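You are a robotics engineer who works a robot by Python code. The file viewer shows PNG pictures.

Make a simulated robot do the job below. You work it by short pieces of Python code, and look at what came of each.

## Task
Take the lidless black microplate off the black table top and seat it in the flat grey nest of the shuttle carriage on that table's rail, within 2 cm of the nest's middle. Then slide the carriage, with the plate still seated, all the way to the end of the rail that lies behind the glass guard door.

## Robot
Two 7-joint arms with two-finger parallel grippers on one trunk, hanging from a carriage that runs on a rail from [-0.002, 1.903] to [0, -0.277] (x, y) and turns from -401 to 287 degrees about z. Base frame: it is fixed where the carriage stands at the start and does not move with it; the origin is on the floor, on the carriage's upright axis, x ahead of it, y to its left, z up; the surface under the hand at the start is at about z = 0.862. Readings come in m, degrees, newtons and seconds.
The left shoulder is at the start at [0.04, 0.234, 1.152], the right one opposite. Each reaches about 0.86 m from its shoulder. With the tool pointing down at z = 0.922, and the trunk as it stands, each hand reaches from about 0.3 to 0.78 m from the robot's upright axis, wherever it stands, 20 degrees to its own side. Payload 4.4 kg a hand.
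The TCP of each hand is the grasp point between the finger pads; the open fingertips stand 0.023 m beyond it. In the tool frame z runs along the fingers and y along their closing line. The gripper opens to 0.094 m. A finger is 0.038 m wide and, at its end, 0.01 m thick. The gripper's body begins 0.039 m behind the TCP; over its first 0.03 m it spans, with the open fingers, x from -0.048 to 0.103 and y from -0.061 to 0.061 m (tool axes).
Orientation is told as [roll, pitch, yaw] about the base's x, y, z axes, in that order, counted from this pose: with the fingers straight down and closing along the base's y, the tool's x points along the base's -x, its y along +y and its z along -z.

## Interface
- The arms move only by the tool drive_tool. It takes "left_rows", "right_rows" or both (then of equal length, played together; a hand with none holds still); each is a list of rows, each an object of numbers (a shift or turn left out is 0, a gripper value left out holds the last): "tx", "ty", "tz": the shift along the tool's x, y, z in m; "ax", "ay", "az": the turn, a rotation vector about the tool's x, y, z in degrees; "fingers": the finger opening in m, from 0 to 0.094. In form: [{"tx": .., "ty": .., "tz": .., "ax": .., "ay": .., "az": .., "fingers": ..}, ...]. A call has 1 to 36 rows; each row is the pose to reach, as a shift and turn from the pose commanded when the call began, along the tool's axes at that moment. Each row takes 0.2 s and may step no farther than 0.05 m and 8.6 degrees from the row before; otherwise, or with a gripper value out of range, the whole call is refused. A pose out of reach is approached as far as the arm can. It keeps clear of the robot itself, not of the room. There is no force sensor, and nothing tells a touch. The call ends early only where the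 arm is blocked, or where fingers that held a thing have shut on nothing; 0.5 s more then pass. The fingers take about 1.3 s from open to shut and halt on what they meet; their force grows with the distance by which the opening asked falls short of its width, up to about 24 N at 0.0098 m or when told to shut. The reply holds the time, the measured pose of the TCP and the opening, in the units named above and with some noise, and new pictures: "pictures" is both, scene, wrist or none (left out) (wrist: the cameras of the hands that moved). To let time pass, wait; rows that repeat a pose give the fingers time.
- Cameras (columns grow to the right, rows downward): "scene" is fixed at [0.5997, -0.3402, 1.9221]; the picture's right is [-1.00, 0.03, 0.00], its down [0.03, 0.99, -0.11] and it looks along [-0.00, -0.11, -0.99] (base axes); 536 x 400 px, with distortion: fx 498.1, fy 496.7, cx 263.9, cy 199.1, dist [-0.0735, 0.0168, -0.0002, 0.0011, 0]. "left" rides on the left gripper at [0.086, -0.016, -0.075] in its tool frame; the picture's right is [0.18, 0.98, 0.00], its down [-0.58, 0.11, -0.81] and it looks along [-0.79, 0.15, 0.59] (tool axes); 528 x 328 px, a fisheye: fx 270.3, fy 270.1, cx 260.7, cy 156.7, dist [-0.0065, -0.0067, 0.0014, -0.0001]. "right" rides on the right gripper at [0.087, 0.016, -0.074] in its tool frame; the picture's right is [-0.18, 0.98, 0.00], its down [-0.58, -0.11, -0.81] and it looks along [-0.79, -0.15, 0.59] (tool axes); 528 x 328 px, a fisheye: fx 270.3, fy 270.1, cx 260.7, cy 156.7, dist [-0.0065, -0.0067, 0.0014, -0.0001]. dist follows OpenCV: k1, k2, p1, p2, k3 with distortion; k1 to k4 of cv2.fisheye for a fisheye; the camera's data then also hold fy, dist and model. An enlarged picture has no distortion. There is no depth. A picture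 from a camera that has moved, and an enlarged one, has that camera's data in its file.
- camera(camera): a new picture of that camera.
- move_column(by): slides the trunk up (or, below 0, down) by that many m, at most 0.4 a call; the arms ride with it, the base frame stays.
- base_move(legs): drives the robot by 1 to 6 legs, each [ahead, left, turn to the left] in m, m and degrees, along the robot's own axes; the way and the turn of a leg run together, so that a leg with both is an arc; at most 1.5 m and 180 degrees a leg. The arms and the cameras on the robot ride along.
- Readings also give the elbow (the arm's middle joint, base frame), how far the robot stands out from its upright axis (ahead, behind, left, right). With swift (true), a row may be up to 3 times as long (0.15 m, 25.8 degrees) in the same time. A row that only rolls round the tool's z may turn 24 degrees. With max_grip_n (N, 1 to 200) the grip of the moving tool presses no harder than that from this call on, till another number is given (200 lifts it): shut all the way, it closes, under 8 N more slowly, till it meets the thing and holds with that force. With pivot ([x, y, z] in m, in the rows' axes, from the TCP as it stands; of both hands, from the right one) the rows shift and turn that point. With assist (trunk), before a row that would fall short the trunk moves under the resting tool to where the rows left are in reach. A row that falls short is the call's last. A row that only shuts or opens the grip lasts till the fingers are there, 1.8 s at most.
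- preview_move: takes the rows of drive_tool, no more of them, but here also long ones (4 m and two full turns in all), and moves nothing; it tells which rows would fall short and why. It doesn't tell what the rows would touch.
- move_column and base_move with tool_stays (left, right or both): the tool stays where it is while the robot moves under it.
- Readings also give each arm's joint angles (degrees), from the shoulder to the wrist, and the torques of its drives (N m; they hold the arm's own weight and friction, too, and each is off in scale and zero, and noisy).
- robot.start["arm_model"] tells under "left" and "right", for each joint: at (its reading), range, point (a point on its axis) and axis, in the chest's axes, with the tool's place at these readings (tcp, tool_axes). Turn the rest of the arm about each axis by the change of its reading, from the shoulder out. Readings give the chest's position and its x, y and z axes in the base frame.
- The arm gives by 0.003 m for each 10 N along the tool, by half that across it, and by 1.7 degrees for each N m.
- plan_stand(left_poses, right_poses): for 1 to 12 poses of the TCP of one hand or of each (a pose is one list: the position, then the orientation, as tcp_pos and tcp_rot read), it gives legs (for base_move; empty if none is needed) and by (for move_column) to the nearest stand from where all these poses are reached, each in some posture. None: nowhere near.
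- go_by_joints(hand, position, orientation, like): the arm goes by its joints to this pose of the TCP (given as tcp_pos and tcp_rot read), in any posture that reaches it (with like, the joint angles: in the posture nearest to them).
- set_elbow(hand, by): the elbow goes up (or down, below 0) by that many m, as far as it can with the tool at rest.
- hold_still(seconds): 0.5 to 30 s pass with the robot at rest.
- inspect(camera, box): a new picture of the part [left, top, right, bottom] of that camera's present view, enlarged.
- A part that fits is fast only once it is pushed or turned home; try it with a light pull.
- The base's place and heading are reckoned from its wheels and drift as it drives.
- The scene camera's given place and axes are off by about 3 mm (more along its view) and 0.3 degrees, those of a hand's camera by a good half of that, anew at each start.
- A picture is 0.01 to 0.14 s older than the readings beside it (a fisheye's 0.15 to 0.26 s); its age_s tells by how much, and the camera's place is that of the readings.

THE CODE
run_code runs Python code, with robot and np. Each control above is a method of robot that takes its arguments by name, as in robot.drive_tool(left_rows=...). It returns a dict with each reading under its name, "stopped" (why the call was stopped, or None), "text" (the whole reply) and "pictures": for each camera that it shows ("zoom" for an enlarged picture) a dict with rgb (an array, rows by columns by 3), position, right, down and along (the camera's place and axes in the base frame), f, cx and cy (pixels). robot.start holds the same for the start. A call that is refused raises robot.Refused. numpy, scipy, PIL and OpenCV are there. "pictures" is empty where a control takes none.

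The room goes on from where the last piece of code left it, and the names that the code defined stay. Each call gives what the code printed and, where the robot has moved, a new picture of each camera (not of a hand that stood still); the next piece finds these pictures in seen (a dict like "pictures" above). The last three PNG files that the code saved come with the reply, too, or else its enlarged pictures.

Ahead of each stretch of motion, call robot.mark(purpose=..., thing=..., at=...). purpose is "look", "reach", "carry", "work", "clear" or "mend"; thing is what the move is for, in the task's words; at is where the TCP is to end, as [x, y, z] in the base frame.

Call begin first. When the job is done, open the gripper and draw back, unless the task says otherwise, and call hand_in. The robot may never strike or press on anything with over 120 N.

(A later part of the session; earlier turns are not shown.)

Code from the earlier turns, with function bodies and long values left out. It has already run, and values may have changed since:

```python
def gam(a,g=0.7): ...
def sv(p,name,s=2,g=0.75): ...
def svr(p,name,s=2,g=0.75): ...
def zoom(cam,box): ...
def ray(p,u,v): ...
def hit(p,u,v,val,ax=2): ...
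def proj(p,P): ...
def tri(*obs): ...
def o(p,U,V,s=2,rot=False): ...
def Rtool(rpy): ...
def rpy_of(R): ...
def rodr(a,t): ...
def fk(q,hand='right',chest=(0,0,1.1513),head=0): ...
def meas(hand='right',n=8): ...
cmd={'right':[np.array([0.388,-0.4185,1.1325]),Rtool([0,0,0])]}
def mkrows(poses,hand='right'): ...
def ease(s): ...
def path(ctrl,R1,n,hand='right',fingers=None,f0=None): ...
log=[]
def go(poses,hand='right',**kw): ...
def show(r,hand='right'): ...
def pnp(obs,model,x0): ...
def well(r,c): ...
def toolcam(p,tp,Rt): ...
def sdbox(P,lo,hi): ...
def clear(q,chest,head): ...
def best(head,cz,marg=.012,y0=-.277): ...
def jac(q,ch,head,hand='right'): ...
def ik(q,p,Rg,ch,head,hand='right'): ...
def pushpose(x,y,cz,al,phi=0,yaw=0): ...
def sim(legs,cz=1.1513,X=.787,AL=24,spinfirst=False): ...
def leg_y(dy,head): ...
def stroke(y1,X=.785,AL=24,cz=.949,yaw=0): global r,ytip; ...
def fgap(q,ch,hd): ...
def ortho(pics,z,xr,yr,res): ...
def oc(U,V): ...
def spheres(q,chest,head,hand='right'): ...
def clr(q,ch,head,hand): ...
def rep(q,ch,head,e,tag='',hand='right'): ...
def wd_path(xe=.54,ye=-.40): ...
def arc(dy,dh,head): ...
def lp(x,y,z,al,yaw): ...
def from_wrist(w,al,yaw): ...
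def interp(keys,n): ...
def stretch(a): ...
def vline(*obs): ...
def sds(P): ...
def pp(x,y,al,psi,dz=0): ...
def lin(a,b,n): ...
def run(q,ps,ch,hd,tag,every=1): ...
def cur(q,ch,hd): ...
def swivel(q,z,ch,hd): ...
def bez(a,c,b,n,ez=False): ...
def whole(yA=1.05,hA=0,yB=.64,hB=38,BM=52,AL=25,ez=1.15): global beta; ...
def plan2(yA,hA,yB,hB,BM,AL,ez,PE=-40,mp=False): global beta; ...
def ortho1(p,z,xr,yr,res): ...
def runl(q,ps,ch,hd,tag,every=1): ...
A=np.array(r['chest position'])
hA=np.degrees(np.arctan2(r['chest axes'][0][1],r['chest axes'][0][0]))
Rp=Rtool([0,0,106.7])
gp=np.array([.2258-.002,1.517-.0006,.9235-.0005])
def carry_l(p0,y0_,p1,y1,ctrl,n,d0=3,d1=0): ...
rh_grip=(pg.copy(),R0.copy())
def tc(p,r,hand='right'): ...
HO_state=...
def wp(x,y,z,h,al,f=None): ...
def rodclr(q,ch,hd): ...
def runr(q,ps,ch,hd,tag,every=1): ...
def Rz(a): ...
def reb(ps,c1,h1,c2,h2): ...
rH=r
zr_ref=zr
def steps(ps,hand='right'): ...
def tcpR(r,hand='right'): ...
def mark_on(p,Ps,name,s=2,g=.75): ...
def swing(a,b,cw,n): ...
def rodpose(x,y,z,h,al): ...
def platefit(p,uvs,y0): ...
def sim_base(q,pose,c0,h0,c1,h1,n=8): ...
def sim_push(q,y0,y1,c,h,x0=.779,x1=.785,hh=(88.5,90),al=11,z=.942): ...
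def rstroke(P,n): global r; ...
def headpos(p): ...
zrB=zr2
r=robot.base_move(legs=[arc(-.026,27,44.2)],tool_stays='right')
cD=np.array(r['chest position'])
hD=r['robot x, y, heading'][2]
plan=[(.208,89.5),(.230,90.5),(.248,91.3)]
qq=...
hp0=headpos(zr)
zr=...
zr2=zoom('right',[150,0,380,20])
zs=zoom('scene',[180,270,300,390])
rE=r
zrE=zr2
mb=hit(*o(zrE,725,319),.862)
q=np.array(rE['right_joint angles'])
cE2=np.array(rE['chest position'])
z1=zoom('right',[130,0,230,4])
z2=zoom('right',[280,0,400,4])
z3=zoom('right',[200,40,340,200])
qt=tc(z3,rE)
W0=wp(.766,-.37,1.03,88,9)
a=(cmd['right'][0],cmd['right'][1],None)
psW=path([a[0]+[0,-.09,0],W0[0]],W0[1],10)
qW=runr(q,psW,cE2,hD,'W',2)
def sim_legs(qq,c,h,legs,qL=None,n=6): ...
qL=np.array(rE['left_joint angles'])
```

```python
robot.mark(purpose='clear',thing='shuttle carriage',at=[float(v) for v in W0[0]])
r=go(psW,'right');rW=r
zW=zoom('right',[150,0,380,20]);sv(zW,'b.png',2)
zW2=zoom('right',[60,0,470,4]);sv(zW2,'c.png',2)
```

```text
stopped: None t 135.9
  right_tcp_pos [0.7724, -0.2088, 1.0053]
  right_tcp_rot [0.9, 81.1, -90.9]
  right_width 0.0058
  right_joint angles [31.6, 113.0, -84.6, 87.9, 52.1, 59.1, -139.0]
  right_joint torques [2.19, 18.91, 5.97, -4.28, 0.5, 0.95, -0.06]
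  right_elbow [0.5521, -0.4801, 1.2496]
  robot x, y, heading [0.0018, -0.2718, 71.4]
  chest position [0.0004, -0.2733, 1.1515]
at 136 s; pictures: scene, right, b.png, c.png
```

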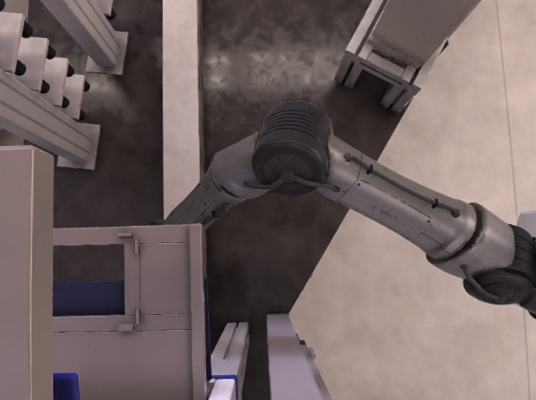

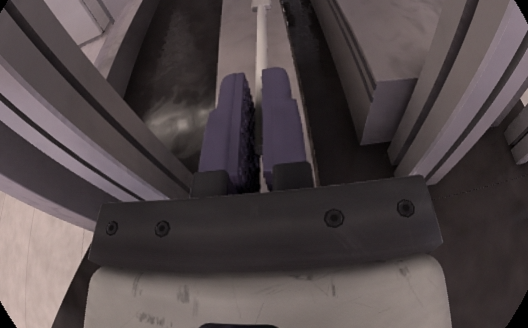

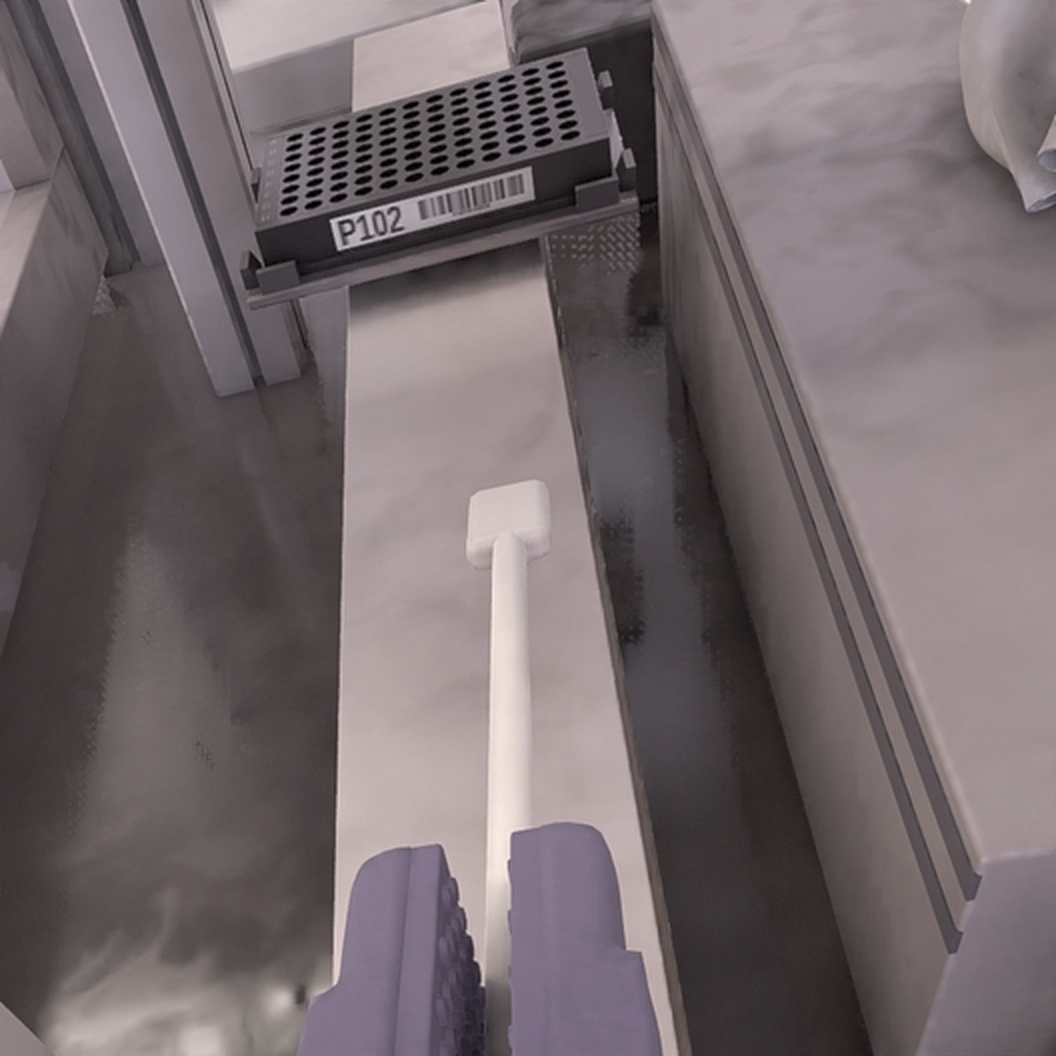

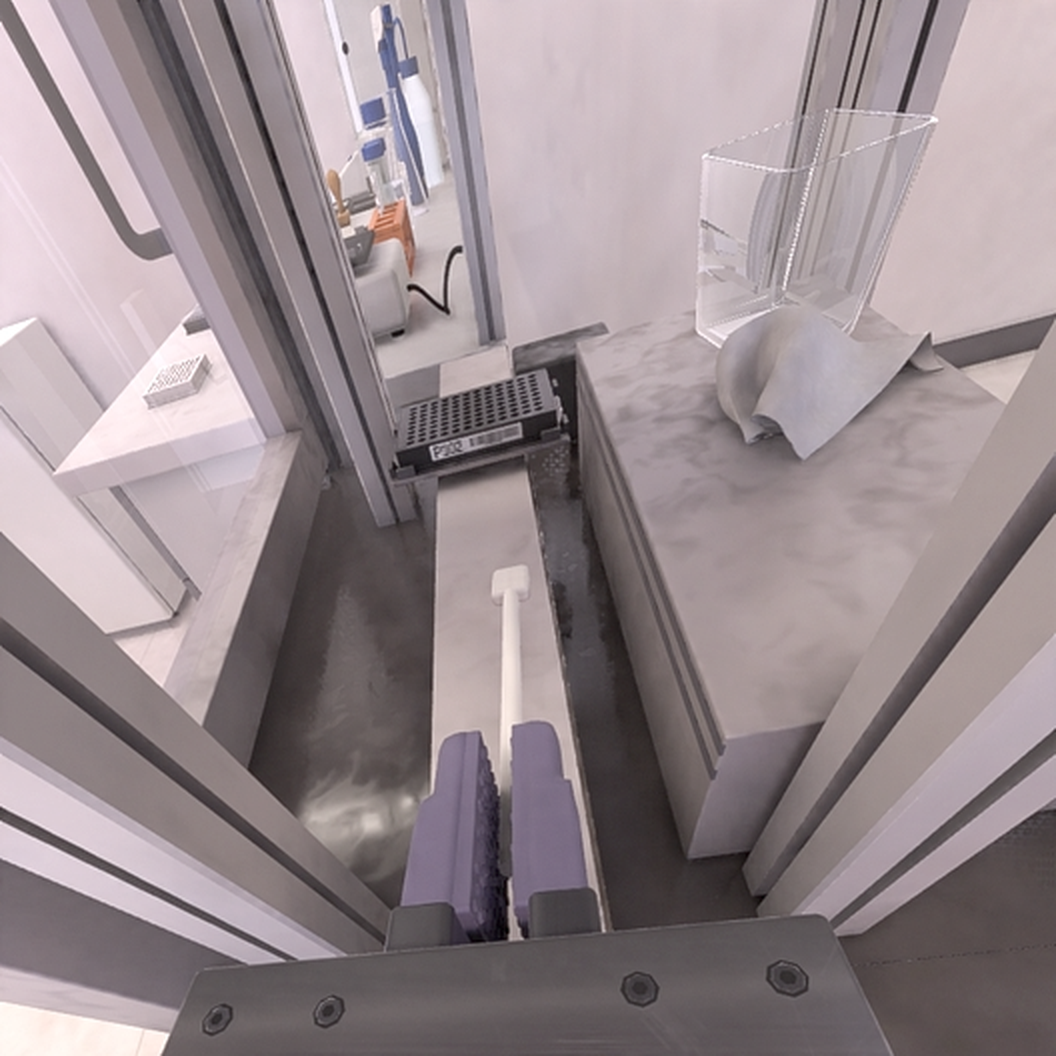

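```python
print('now',platefit(zW,[(288,209),(568,131),(294,137),(554,65)],.23),'post foot',hit(*o(zW,218,396),.862),'nest',hit(*o(zW,249,297),.9415),hit(*o(zW,637,199),.9415))
def arcm(dy,dh,head):
    a=np.radians(dh)/2;k=np.sin(a)/a if abs(a)>1e-6 else 1
    l=leg_y(dy/k,head+dh/2);l[2]=float(dh);return l
legs=[arcm(.39,-47,71.4),arcm(.135,-25.8,24.4)];print(legs)
robot.mark(purpose='carry',thing='white rod, back to the bench',at=[float(v) for v in rh_grip[0]])
r=robot.base_move(legs=legs);log.append(r);show(r);rF=r
cmd['right']=list(tcpR(r));cmd['left']=list(tcpR(r,'left'))
plf=robot.camera(camera='left')['pictures']['left'];uv=proj(plf,[[.74,.25,.93]])[0];print(uv,plf['position'])
u,v=int(min(uv[0],527-45)),int(uv[1])
zl=zoom('left',[u-45,v-45,u+45,v+45]);svr(zl,'c.png',2,.6)
```

```text
now (array([0.759 , 0.227 , 0.9562, 0.1434]), np.float64(1.062172216917702)) post foot [0.632  0.3069 0.862 ] nest [0.69   0.179  0.9415] [0.8285 0.1757 0.9415]
[[0.29764591026537635, 0.2689437179029232, -47.0], [0.02714341348237433, 0.13341413962516513, -25.8]]
stopped: None t 140.1
  right_tcp_pos [0.2848, -0.4687, 1.0039]
  right_tcp_rot [0.4, 81.1, -164.4]
  right_width 0.0058
  right_joint angles [31.6, 113.0, -84.6, 87.9, 52.1, 59.1, -139.0]
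  right_joint torques [2.36, 19.11, 5.82, -3.85, 0.61, 0.82, -0.12]
  right_elbow [-0.0361, -0.3419, 1.2527]
  robot x, y, heading [0.0005, 0.2538, -1.9]
  chest position [-0.0014, 0.2501, 1.1499]
[414.6687 141.7224] [0.2348 0.4337 1.2748]
at 140 s; pictures: scene, right, left, c.png
```

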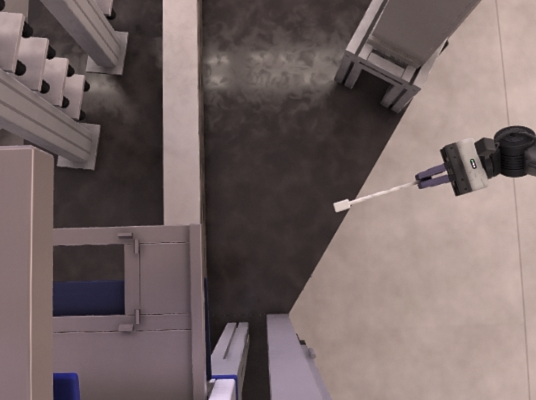

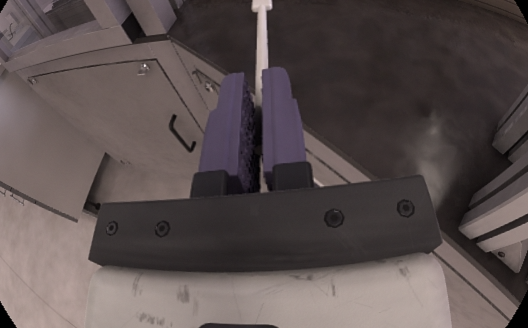

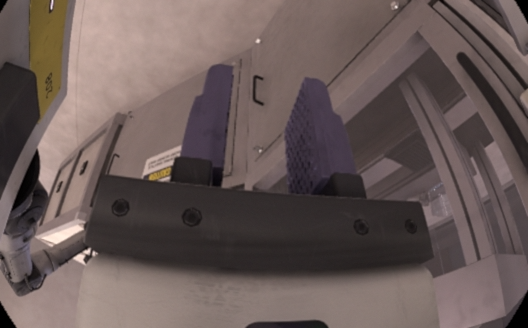

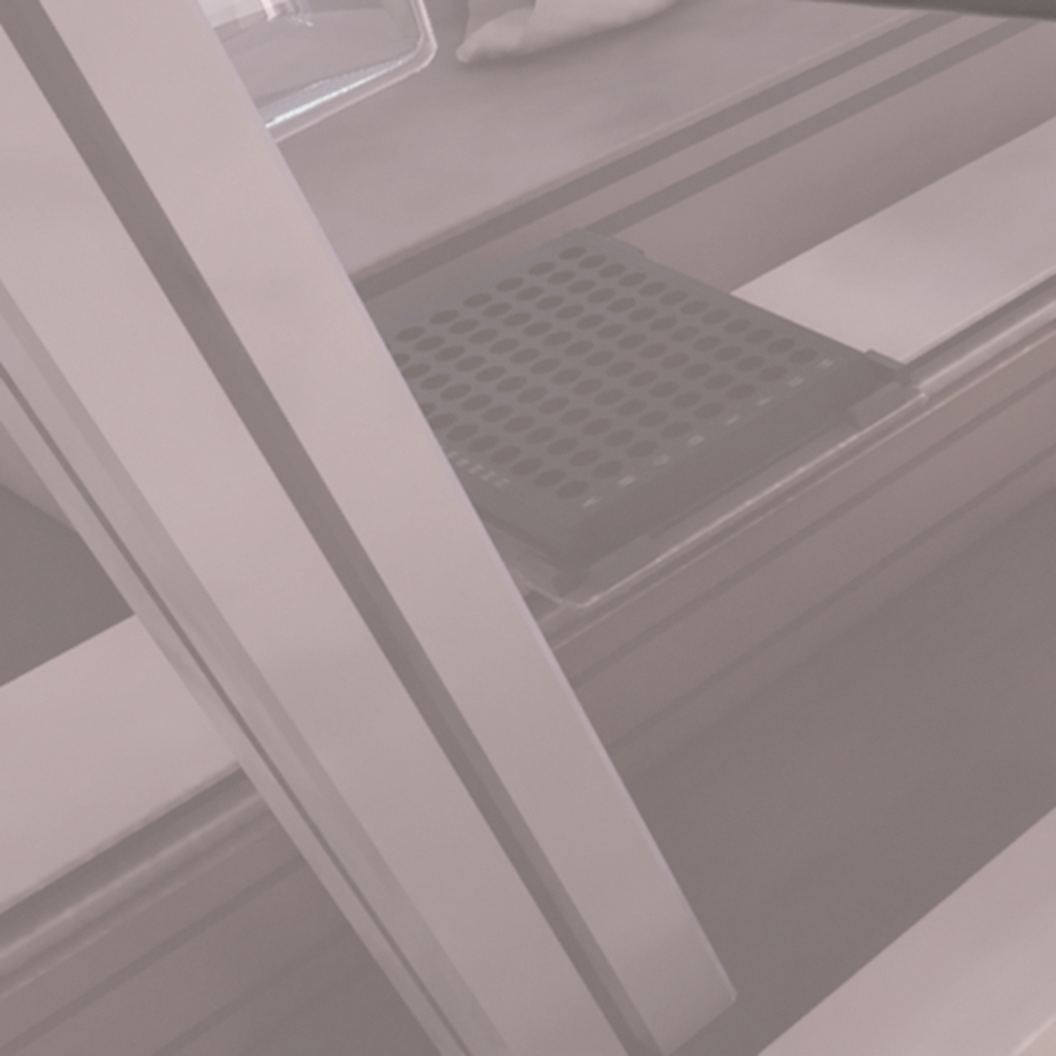

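```python
qF=np.array(rF['right_joint angles']);cF=np.array(rF['chest position']);hF=rF['robot x, y, heading'][2]
T1b=wp(.28,cF[1]-.59,1.085,68,3)
a=(cmd['right'][0],cmd['right'][1],None)
psT=swing(a,T1b,[[.16,-.44,1.05]],13);print(steps(psT))
qT=runr(qF,psT,cF,hF,'T',2)
cH=np.array([0,.977,cF[2]])
sim_legs(qT,cF,hF,[(cH[1]-cF[1],0)],np.array(rF['left_joint angles']),6)
a2=cur(qT,cH,hF)
qH=runr(qT,lin(a2,(rh_grip[0],rh_grip[1],None),10),cH,hF,'H',3);print(HO_state['qR'])
sv(robot.start['pictures']['scene'],'a.png',2)
```

```text
(np.float64(0.03405128650723474), np.float64(7.053917207059552))
T [  31  114  -83   90   49   61 -138] e0.000 elb [-0.04  -0.339  1.256] wr [ 0.134 -0.501  1.032] [('frame', 0.127), ('box', 0.155), ('doorpost', 0.331)]
     rod ('table', 0.106, array([ 0.473, -0.377,  0.979]))
T [  30  115  -80   96   42   66 -138] e0.000 elb [-0.04  -0.336  1.266] wr [ 0.148 -0.477  1.039] [('frame', 0.161), ('box', 0.189), ('doorpost', 0.297)]
     rod ('doorpost', 0.109, array([ 0.455, -0.285,  0.994]))
T [  28  116  -75  102   33   69 -136] e0.000 elb [-0.038 -0.333  1.274] wr [ 0.174 -0.442  1.05 ] [('frame', 0.181), ('box', 0.204), ('door', 0.257)]
     rod ('door', 0.08, array([ 0.426, -0.181,  1.016]))
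T [  27  115  -68  108   27   70 -133] e0.000 elb [-0.03  -0.335  1.274] wr [ 0.211 -0.403  1.063] [('frame', 0.203), ('door', 0.22), ('box', 0.227)]
     rod ('door', 0.102, array([ 0.403, -0.094,  1.037]))
T [  26  112  -59  112   23   67 -128] e0.000 elb [-0.018 -0.34   1.263] wr [ 0.249 -0.366  1.076] [('door', 0.188), ('doorpost', 0.215), ('frame', 0.231)]
     rod ('door', 0.104, array([ 0.401, -0.035,  1.055]))
T [  25  109  -53  113   20   64 -124] e0.000 elb [-0.006 -0.346  1.249] wr [ 0.276 -0.343  1.084] [('door', 0.164), ('doorpost', 0.185), ('frame', 0.252)]
     rod ('door', 0.092, array([ 0.413, -0.006,  1.065]))
T [  25  109  -52  114   20   63 -123] e0.000 elb [-0.004 -0.347  1.247] wr [ 0.28  -0.34   1.085] [('door', 0.16), ('doorpost', 0.181), ('frame', 0.255)]
     rod ('door', 0.088, array([ 0.417, -0.002,  1.066]))
y0.371 h-2 door 0.142 elb [-0.   -0.23  1.25] wr [ 0.28 -0.22  1.09] ('door', 0.088, array([0.417, 0.119, 1.066])) L shelf 0.121
y0.492 h-2 door 0.142 elb [-0.   -0.1   1.25] wr [ 0.28 -0.1   1.09] ('door', 0.088, array([0.417, 0.24 , 1.066])) L shelf 0.121
y0.614 h-2 door 0.142 elb [-0.    0.02  1.25] wr [0.28 0.02 1.09] ('handle', 0.077, array([0.417, 0.362, 1.066])) L shelf 0.121
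y0.735 h-2 door 0.142 elb [-0.    0.14  1.25] wr [0.28 0.14 1.09] ('handle', 0.049, array([0.417, 0.483, 1.066])) L shelf 0.121
y0.856 h-2 handle 0.111 elb [-0.    0.26  1.25] wr [0.28 0.27 1.09] ('handle', 0.094, array([0.417, 0.604, 1.066])) L shelf 0.121
y0.977 h-2 handle 0.095 elb [-0.    0.38  1.25] wr [0.28 0.39 1.09] ('reader', 0.066, array([0.417, 0.725, 1.066])) L shelf 0.121
H [  21   98  -36  125    8   52 -109] e0.000 elb [0.031 0.368 1.191] wr [0.318 0.493 1.096] [('handle', 0.104), ('bench', 0.111), ('reader', 0.124)]
     rod ('reader', 0.096, array([0.377, 0.853, 1.083]))
H [ 35  72 -35 131 -23  46 -74] e0.000 elb [0.118 0.389 1.054] wr [0.356 0.607 1.108] [('reader', 0.094), ('button', 0.121), ('bench', 0.121)]
     rod ('reader', 0.131, array([0.335, 0.971, 1.1  ]))
H [ 52  50 -50 129 -37  45 -58] e0.000 elb [0.24  0.462 1.008] wr [0.393 0.729 1.119] [('bench', 0.077), ('reader', 0.082), ('handle', 0.16)]
     rod ('reader', 0.145, array([0.294, 1.08 , 1.117]))
H [ 56  43 -54 126 -39  45 -56] e0.000 elb [0.276 0.496 1.003] wr [0.405 0.771 1.123] [('bench', 0.058), ('reader', 0.083), ('handle', 0.144)]
     rod ('reader', 0.15, array([0.28 , 1.114, 1.123]))
[ 73.2  49.7 -75.  126.6 -18.   37.1 -76.7]
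at 140 s; pictures: a.png
```

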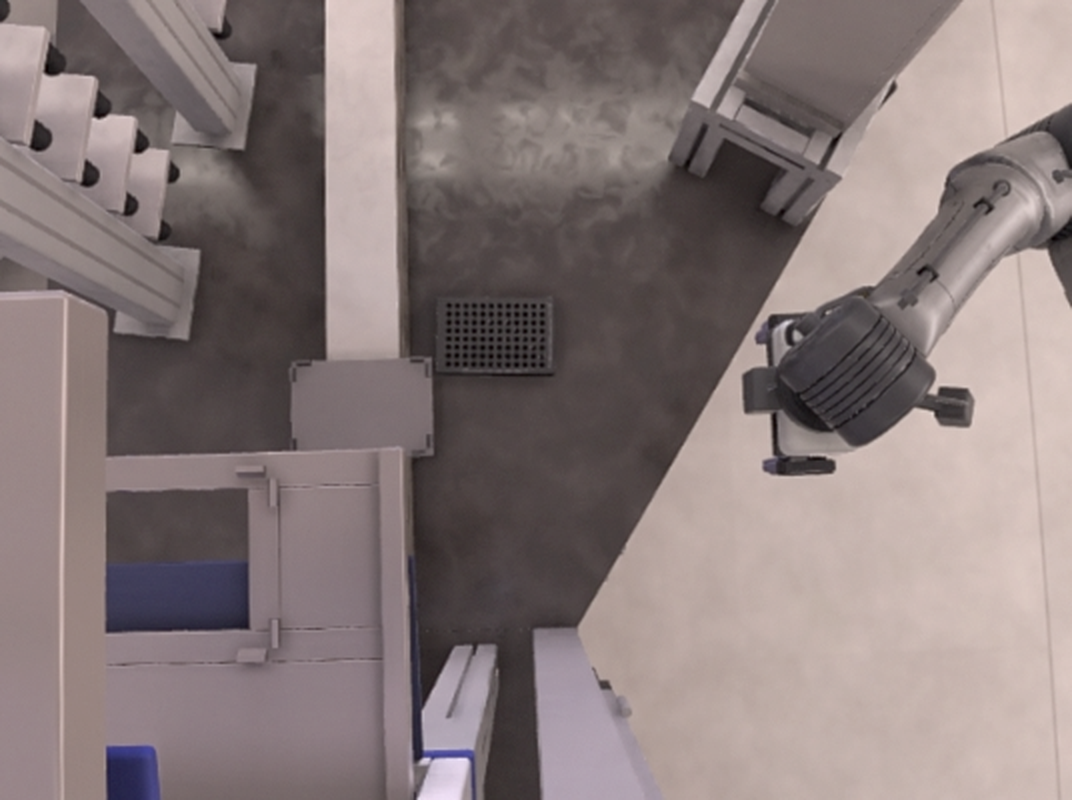

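```python
r=go(psT,'right')
ok=r['stopped'] is None and np.linalg.norm(np.array(r['right_tcp_pos'])-T1b[0])<.01 and r['right_width']>.004
if ok:
    b=r['robot x, y, heading']
    r=robot.base_move(legs=[leg_y(0.979-b[1],b[2])]);log.append(r);show(r);rG=r
    cmd['right']=list(tcpR(r));cmd['left']=list(tcpR(r,'left'))
    cG=np.array(r['chest position']);hG=r['robot x, y, heading'][2];qG=np.array(r['right_joint angles'])
    c_old=HO_state['ch'].copy();c_old[2]=cG[2]
    RH=reb(rh_grip,c_old,-1.4,cG,hG)
    psH=path([RH[0]],RH[1],13);print(steps(psH))
    qq=qG;mn=1
    for p,R,_ in psH:
        qq,e=ik(qq,p,R,cG,hG);mn=min(mn,min(clr(qq,cG,hG,'right').values()),rodclr(qq,cG,hG)[1]);
    print('min clr',mn,qq.round(),e,'left tcp',r['left_tcp_pos'])
    if r['stopped'] is None and mn>.04 and e<.002:
        r=go(psH,'right');rH2=r
        zl=zoom('left',[225,0,335,110]);sv(zl,'c.png',2,1.6)
        zr=zoom('right',[150,0,380,20]);sv(zr,'b.png',2,1.6)
```

```text
stopped: None t 143.0
  right_tcp_pos [0.3411, -0.1905, 1.0761]
  right_tcp_rot [-0.8, 86.9, -113.2]
  right_width 0.0058
  right_joint angles [26.0, 108.8, -53.3, 113.4, 19.6, 62.8, -122.4]
  right_joint torques [5.26, 16.39, 7.31, -1.85, 0.81, 0.61, -0.13]
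  right_elbow [-0.0077, -0.3454, 1.2442]
  robot x, y, heading [0.0005, 0.2541, -1.9]
  chest position [-0.0013, 0.2501, 1.1502]
stopped: None t 147.1
  right_tcp_pos [0.3428, 0.5403, 1.0786]
  right_tcp_rot [-0.5, 86.9, -112.4]
  right_width 0.0058
  right_joint angles [26.0, 108.9, -53.4, 113.5, 19.7, 62.8, -122.5]
  right_joint torques [5.4, 16.63, 7.27, -1.54, 0.81, 0.69, -0.13]
  right_elbow [-0.001, 0.3815, 1.2472]
  robot x, y, heading [0.0018, 0.9817, -1.4]
  chest position [-0.0023, 0.9797, 1.151]
(np.float64(0.04460132408766514), np.float64(4.8376752944353205))
min clr 0.06102719000086722 [ 56.  44. -54. 127. -38.  44. -57.] 4.446510525460127e-08 left tcp [0.2762, 1.088, 1.2008]
stopped: None t 150.2
  right_tcp_pos [0.3489, 0.9251, 1.1209]
  right_tcp_rot [66.1, 89.8, -4.2]
  right_width 0.0058
  right_joint angles [55.6, 44.2, -53.8, 126.6, -39.0, 44.2, -57.2]
  right_joint torques [15.39, 3.91, 7.47, 1.19, 0.59, -0.46, -0.14]
  right_elbow [0.2725, 0.497, 1.0028]
  robot x, y, heading [0.0017, 0.9821, -1.4]
  chest position [-0.0009, 0.98, 1.1523]
at 150 s; pictures: scene, right, left, c.png, b.png
```

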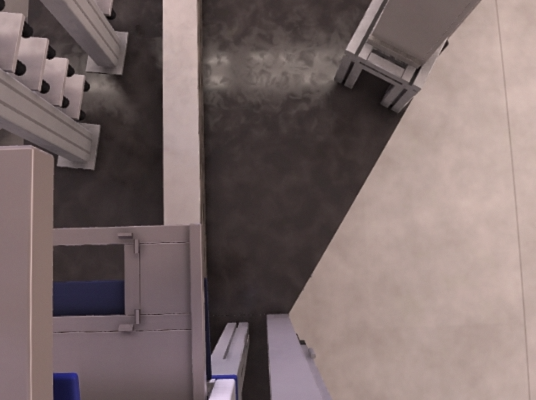

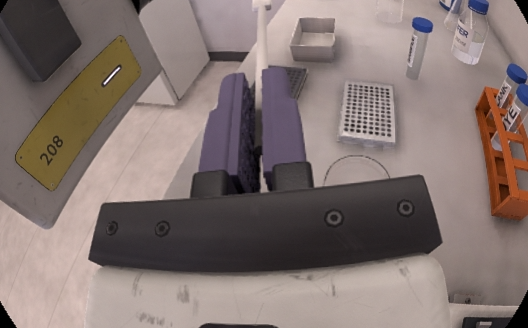

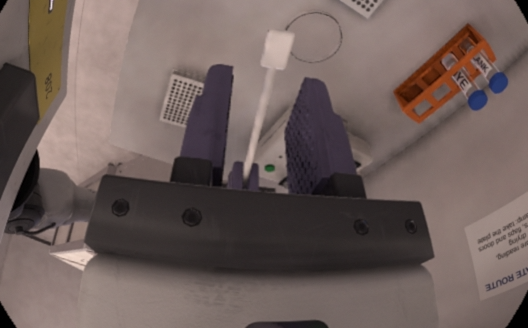

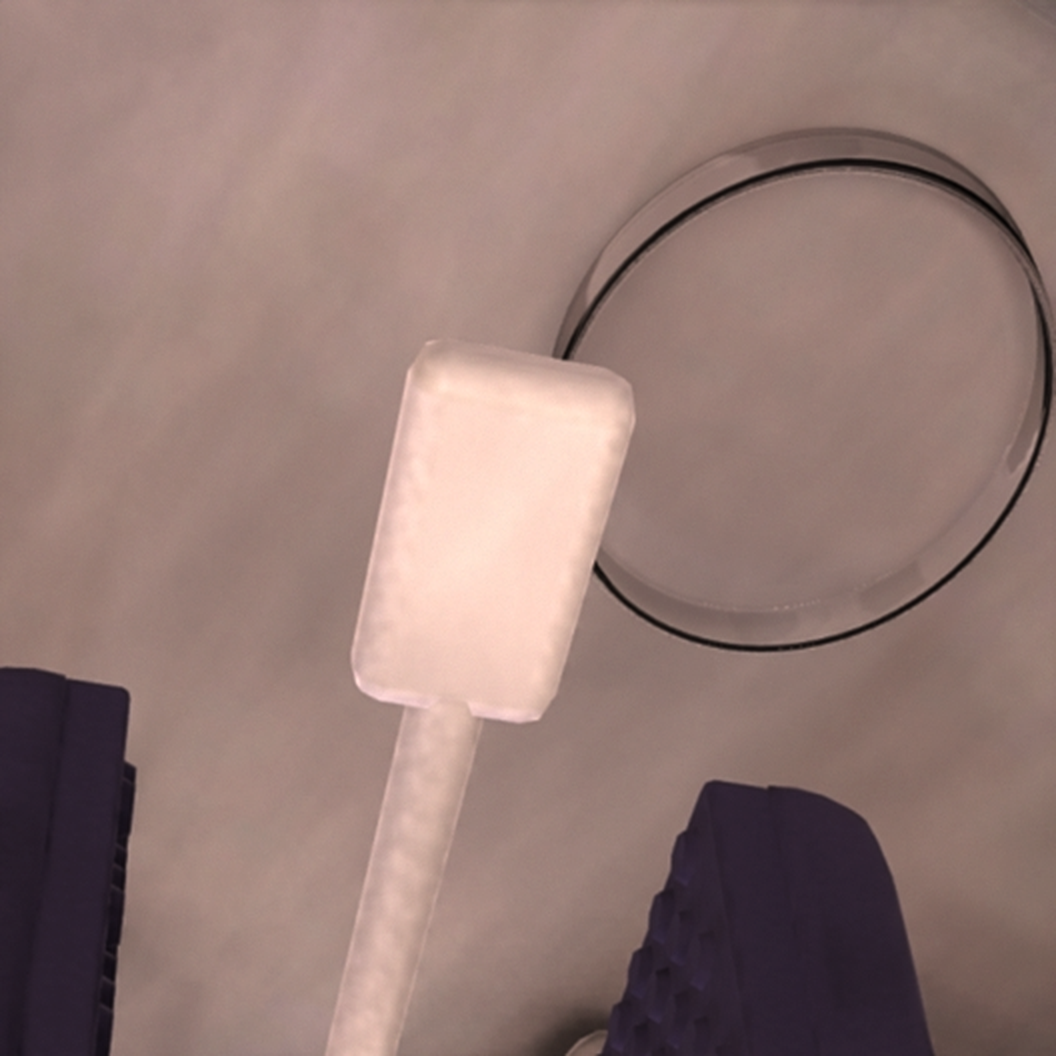

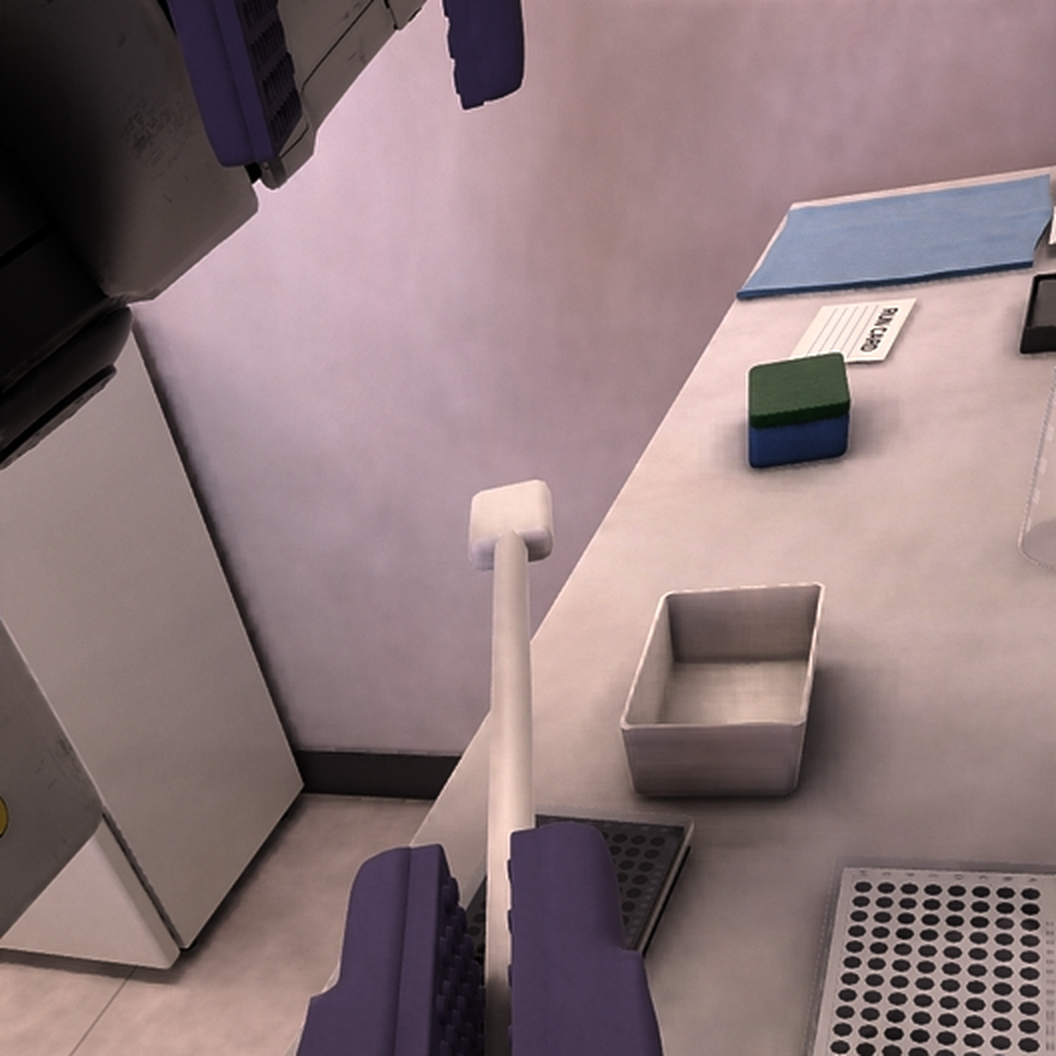

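```python
tp,Rt=tcpR(rH2)
J,e=tri(o(zl,440,701),o(zr,511,531));F,e2=tri(o(zl,516,402),o(zr,509,486));print(Rt.T@(J-tp),e,Rt.T@(F-tp),e2)
tp0,Rt0=tcpR(rH);J0=tp0+Rt0@[.0005,-.0007,.1748]
off=np.array([0.3074,1.0426,1.1392])-J0;print('off',off)
tgt=J+off+[0,0,.0005]
lp,lR=tcpR(rH2,'left');print('target',tgt,'left now',lp,rH2['left_tcp_rot'],cmd['left'][0],'rod heading',np.degrees(np.arctan2(Rt[1,2],Rt[0,2])))
print('bench shift',hit(*o(zr,862,888),.914)-hit(*o(zr_ref,869,889),.914),hit(*o(zr,737,297),.9)-hit(*o(zr_ref,743,303),.9))
RL=Rtool([0,0,-70.2])
psL=path([tgt+[0,0,.06],tgt+[0,0,.04],tgt],RL,7,'left',0.03);print(steps(psL,'left'))
runl(np.array(rH2['left_joint angles']),psL,cG,hG,'L',7)
robot.mark(purpose='reach',thing='white rod (take it over with the left hand)',at=[float(v) for v in tgt])
r=go(psL,'left');rL=r
zr=zoom('right',[200,0,330,60]);sv(zr,'b.png',2)
zl=zoom('left',[190,20,340,170]);sv(zl,'c.png',2)
```

```text
[-0.0035 -0.0002  0.1585] [0.001, 0.001] [-0.0044 -0.0005  0.1848] [0.0007, 0.0007]
off [ 0.0179 -0.0442  0.0149]
target [0.3132 1.0301 1.1326] left now [0.2775 1.0883 1.1999] [0.1, 0.0, -70.1] [0.2762 1.088  1.2008] rod heading 109.69987070520882
bench shift [ 0.0008 -0.0019  0.    ] [ 0.0028 -0.0063  0.    ]
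(np.float64(0.02303362897576544), np.float64(0.030098420845938122))
L [104  27 -76 130 113 -97  37] e0.000 elb [0.383 1.346 1.244] wr [0.313 1.03  1.295] [('shelf', 0.104), ('reader', 0.163), ('bench', 0.18)]
stopped: None t 152.1
  left_tcp_pos [0.3122, 1.0316, 1.1317]
  left_tcp_rot [0.1, 0.0, -70.1]
  left_width 0.0298
  left_joint angles [103.8, 26.6, -75.9, 130.2, 112.7, -97.0, 37.7]
  left_joint torques [16.9, 1.31, 9.67, -4.78, -0.12, 0.04, 0.19]
  left_elbow [0.385, 1.3458, 1.2411]
  robot x, y, heading [0.0017, 0.9821, -1.4]
  chest position [-0.0009, 0.98, 1.1523]
at 152 s; pictures: scene, left, b.png, c.png
```

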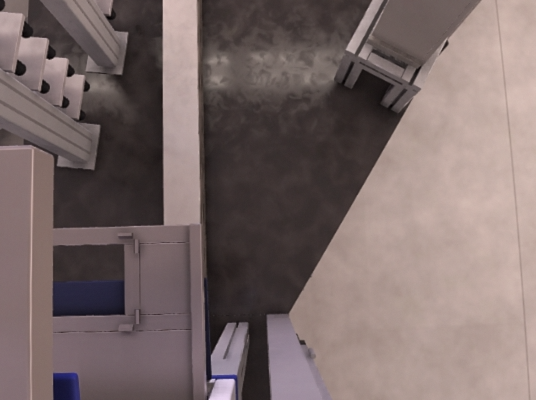

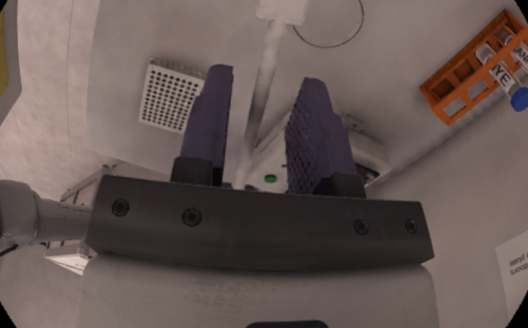

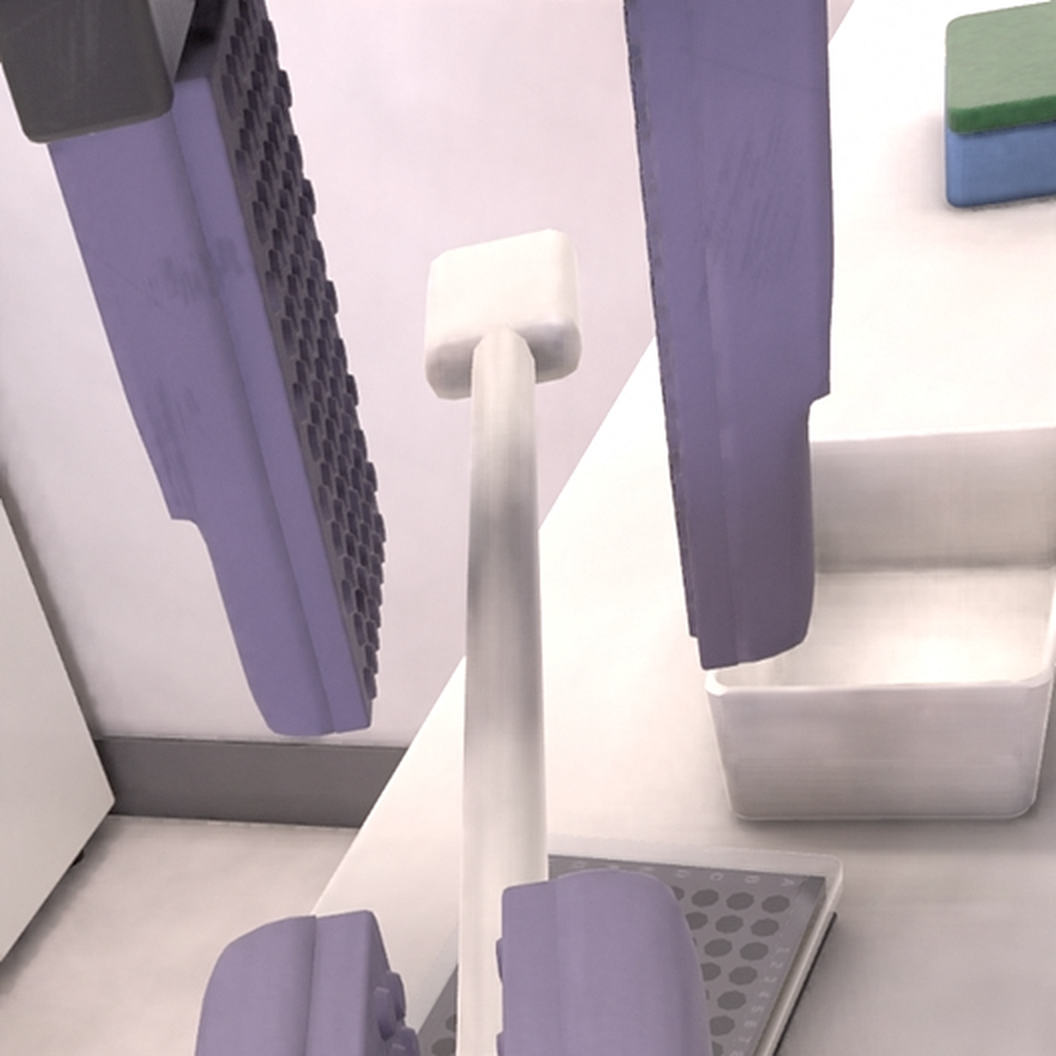

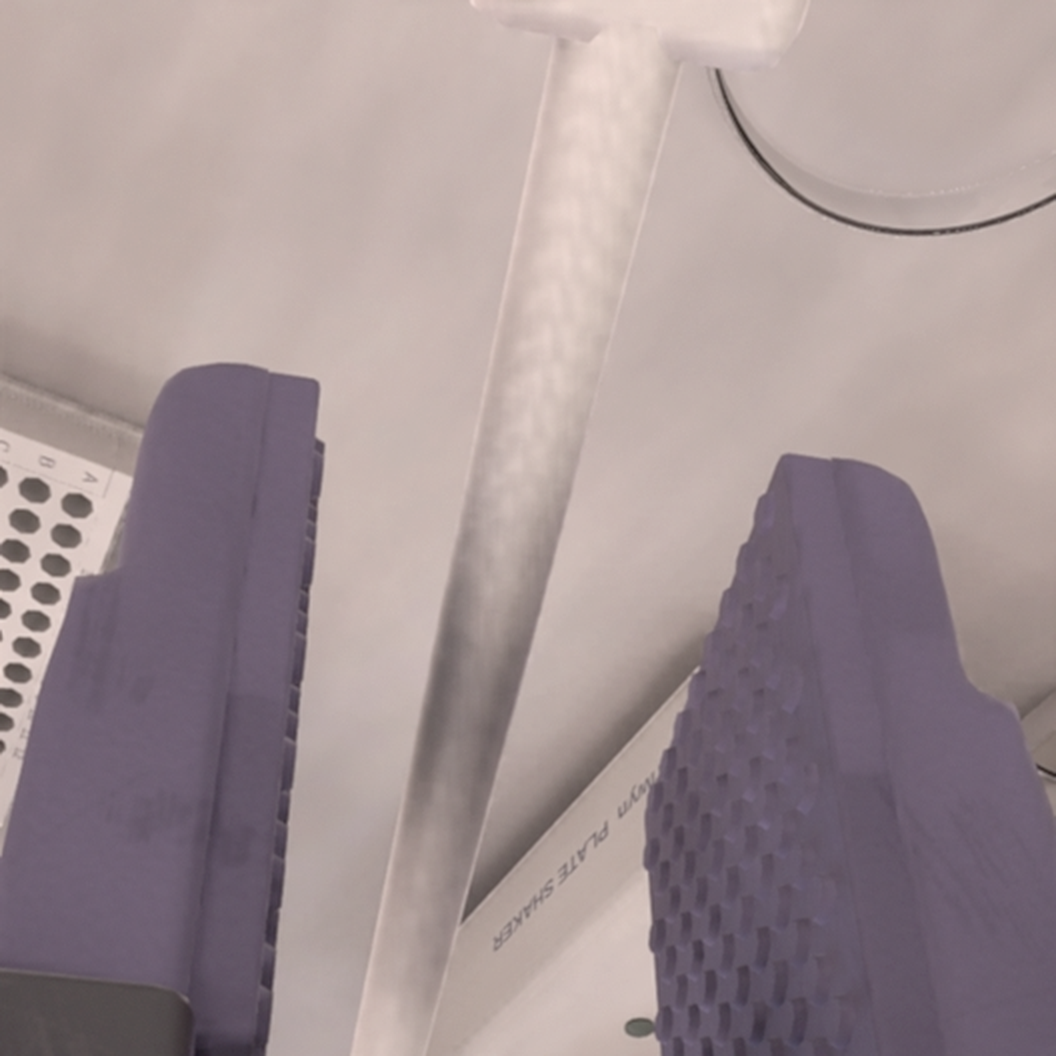

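```python
pl_,Rl_=cmd['left'];p2=pl_+[0,0,.0012]
r=go([(p2,Rl_,0.022),(p2,Rl_,0.0)],'left')
if .004<r['left_width']<.008:
    p0,R0=cmd['right'];pb=p0-0.085*R0[:,2]
    robot.mark(purpose='clear',thing='white rod (now held by the left hand)',at=[float(v) for v in pb])
    r=go([(p0,R0,0.03)]+path([pb],R0,5,'right',0.06),'right');rL2=r
    print('left',r['left_width'],r['left_tcp_pos'],r['left_joint angles'])
    zr=zoom('right',[190,0,340,30]);sv(zr,'b.png',2)
    qL=np.array(r['left_joint angles'])
    gp2=gp+np.array([.001,-.002,.004])
    print(A,hA,gp,rpy_of(Rp))
    psC=carry_l(p2,-70.2,gp2,106.7,[[.31,1.35,1.15],gp2+[0,0,.25]],27,0,5);print(steps(psC,'left'))
    qq=qL
    for i,(p,R,_) in enumerate(psC):
        qq,e=ik(qq,p,R,cG,hG,'left')
        if i%2==0: print(i,qq.round(),round(e,4),'tcp',p.round(3),'handle',(p+R@[-.118,0,.018]).round(3),'head',(p+R@[.078,0,.018]).round(3),'elb',fk(qq,'left',cG,hG)[2][3].round(2))
```

```text
stopped: None t 153.0
  left_tcp_pos [0.3113, 1.0294, 1.1332]
  left_tcp_rot [-0.1, 0.0, -70.5]
  left_width 0.0058
  left_joint angles [103.9, 26.5, -75.7, 130.1, 112.9, -97.1, 37.5]
  left_joint torques [17.52, 1.79, 9.89, -4.6, -0.42, -0.3, 0.3]
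  left_elbow [0.3853, 1.3463, 1.2409]
  robot x, y, heading [0.0017, 0.9821, -1.4]
  chest position [-0.0009, 0.9799, 1.1523]
stopped: None t 155.2
  right_tcp_pos [0.3786, 0.8446, 1.1228]
  right_tcp_rot [70.9, 89.9, 1.0]
  right_width 0.0601
  right_joint angles [50.6, 51.5, -44.8, 120.2, -29.6, 58.0, -64.3]
  right_joint torques [15.24, 5.57, 7.52, 0.72, 0.74, -0.27, -0.11]
  right_elbow [0.233, 0.4626, 1.0102]
  robot x, y, heading [0.0017, 0.9821, -1.4]
  chest position [-0.0009, 0.9799, 1.1523]
left 0.0058 [0.3118, 1.0297, 1.1331] [103.9, 26.6, -75.8, 130.1, 112.8, -97.1, 37.7]
[-0.0017  0.9765  1.1509] -1.4611639793919577 [0.2238 1.5164 0.923 ] [  0.    0.  106.7]
(np.float64(0.03570657902765975), np.float64(8.04090909090911))
0 [105.  27. -77. 130. 113. -96.  45.] 0.0 tcp [0.313 1.034 1.134] handle [0.368 0.93  1.116] head [0.277 1.103 1.116] elb [0.38 1.35 1.25]
2 [107.  33. -78. 133. 115. -96.  58.] 0.0 tcp [0.313 1.062 1.135] handle [0.394 0.977 1.117] head [0.259 1.119 1.117] elb [0.36 1.38 1.25]
4 [109.  42. -78. 136. 117. -96.  68.] 0.0 tcp [0.31  1.113 1.138] handle [0.413 1.054 1.12 ] head [0.243 1.152 1.12 ] elb [0.33 1.44 1.25]
6 [110.  55. -79. 139. 119. -99.  75.] 0.0 tcp [0.306 1.177 1.141] handle [0.42  1.149 1.123] head [0.23  1.196 1.123] elb [0.27 1.5  1.24]
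8 [ 112.   69.  -79.  140.  120. -103.   79.] 0.0001 tcp [0.297 1.247 1.144] handle [0.415 1.252 1.126] head [0.219 1.244 1.126] elb [0.2  1.55 1.22]
10 [ 113.   82.  -80.  140.  118. -108.   82.] 0.0 tcp [0.285 1.316 1.142] handle [0.397 1.353 1.124] head [0.211 1.292 1.124] elb [0.13 1.58 1.19]
12 [ 113.   93.  -80.  137.  114. -112.   85.] 0.0 tcp [0.271 1.378 1.134] handle [0.369 1.445 1.116] head [0.207 1.334 1.116] elb [0.06 1.59 1.16]
14 [ 111.  102.  -81.  135.  109. -114.   88.] 0.0 tcp [0.257 1.429 1.116] handle [0.332 1.52  1.098] head [0.207 1.369 1.098] elb [0.01 1.59 1.14]
16 [ 109.  109.  -84.  133.  102. -112.   94.] 0.0001 tcp [0.244 1.467 1.088] handle [0.291 1.576 1.07 ] head [0.213 1.396 1.07 ] elb [-0.04  1.58  1.12]
18 [ 107.  114.  -89.  132.   96. -107.  103.] 0.0 tcp [0.235 1.492 1.051] handle [0.25  1.609 1.033] head [0.225 1.415 1.033] elb [-0.07  1.57  1.12]
20 [ 104.  118.  -95.  131.   90. -100.  114.] 0.0 tcp [0.229 1.507 1.009] handle [0.211 1.623 0.991] head [0.24  1.429 0.991] elb [-0.09  1.56  1.11]
22 [ 103.  119. -102.  131.   85.  -94.  120.] 0.0 tcp [0.226 1.513 0.969] handle [0.192 1.626 0.951] head [0.248 1.438 0.951] elb [-0.1   1.56  1.11]
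24 [ 102.  119. -107.  130.   82.  -89.  120.] 0.0 tcp [0.225 1.514 0.939] handle [0.191 1.627 0.921] head [0.247 1.44  0.921] elb [-0.1   1.56  1.11]
26 [ 102.  119. -109.  130.   80.  -87.  120.] 0.0 tcp [0.225 1.514 0.927] handle [0.191 1.627 0.909] head [0.247 1.44  0.909] elb [-0.1   1.56  1.11]
at 155 s; pictures: scene, right, left, b.png
```

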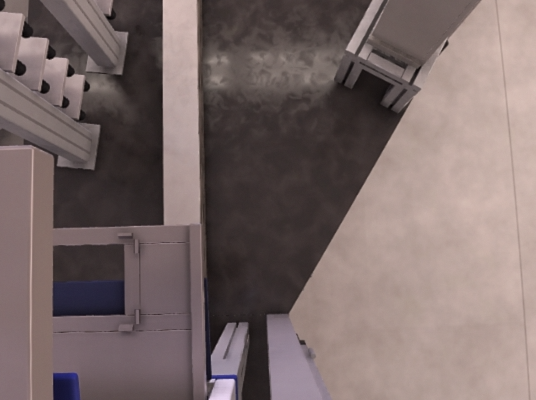

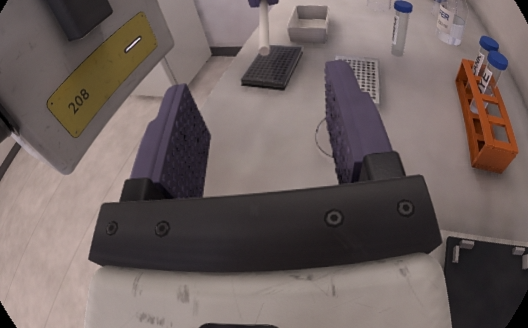

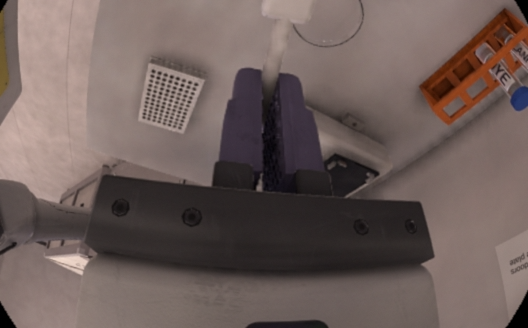

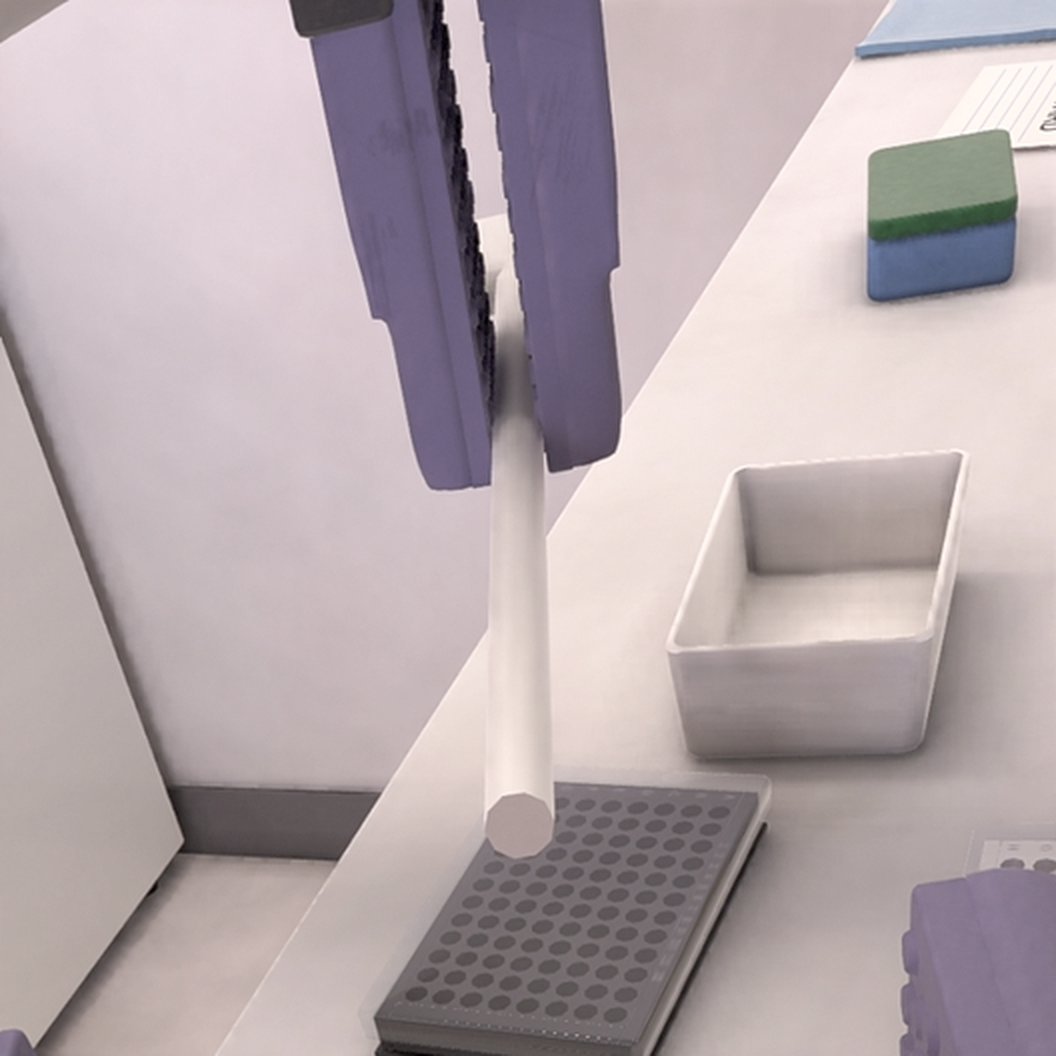

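```python
gp2=gp+np.array([.001,-.002,.0007])
psC=carry_l(p2,-70.2,gp2,106.7,[[.31,1.35,1.15],gp2+[0,0,.25]],27,0,5);print(steps(psC,'left'))
robot.mark(purpose='carry',thing='white rod, to its place on the bench',at=[float(v) for v in gp2])
r=go(psC,'left');rPl=r
pl=zoom('left',[0,0,528,328]);sv(pl,'c.png',2,1.2)
prf=robot.camera(camera='right')['pictures']['right'];uv=proj(prf,[gp2+[0,0,-.02]])[0];print(uv)
zr=zoom('right',[int(uv[0])-45,0,int(uv[0])+45,max(4,int(2*uv[1]))]);sv(zr,'b.png',2,1.3)
```

```text
(np.float64(0.03570335074509939), np.float64(8.04090909090911))
stopped: None t 161.1
  left_tcp_pos [0.2258, 1.5167, 0.9239]
  left_tcp_rot [-0.1, 0.6, 106.6]
  left_width 0.0058
  left_joint angles [84.6, 117.0, -100.0, 128.9, 83.0, -76.6, 120.5]
  left_joint torques [2.03, 2.42, 9.06, -1.64, -0.42, -0.07, 0.17]
  left_elbow [-0.089, 1.5646, 1.163]
  robot x, y, heading [0.0017, 0.9821, -1.4]
  chest position [-0.0004, 0.9803, 1.1541]
[304.2805   3.3445]
at 161 s; pictures: scene, left, c.png, b.png
```

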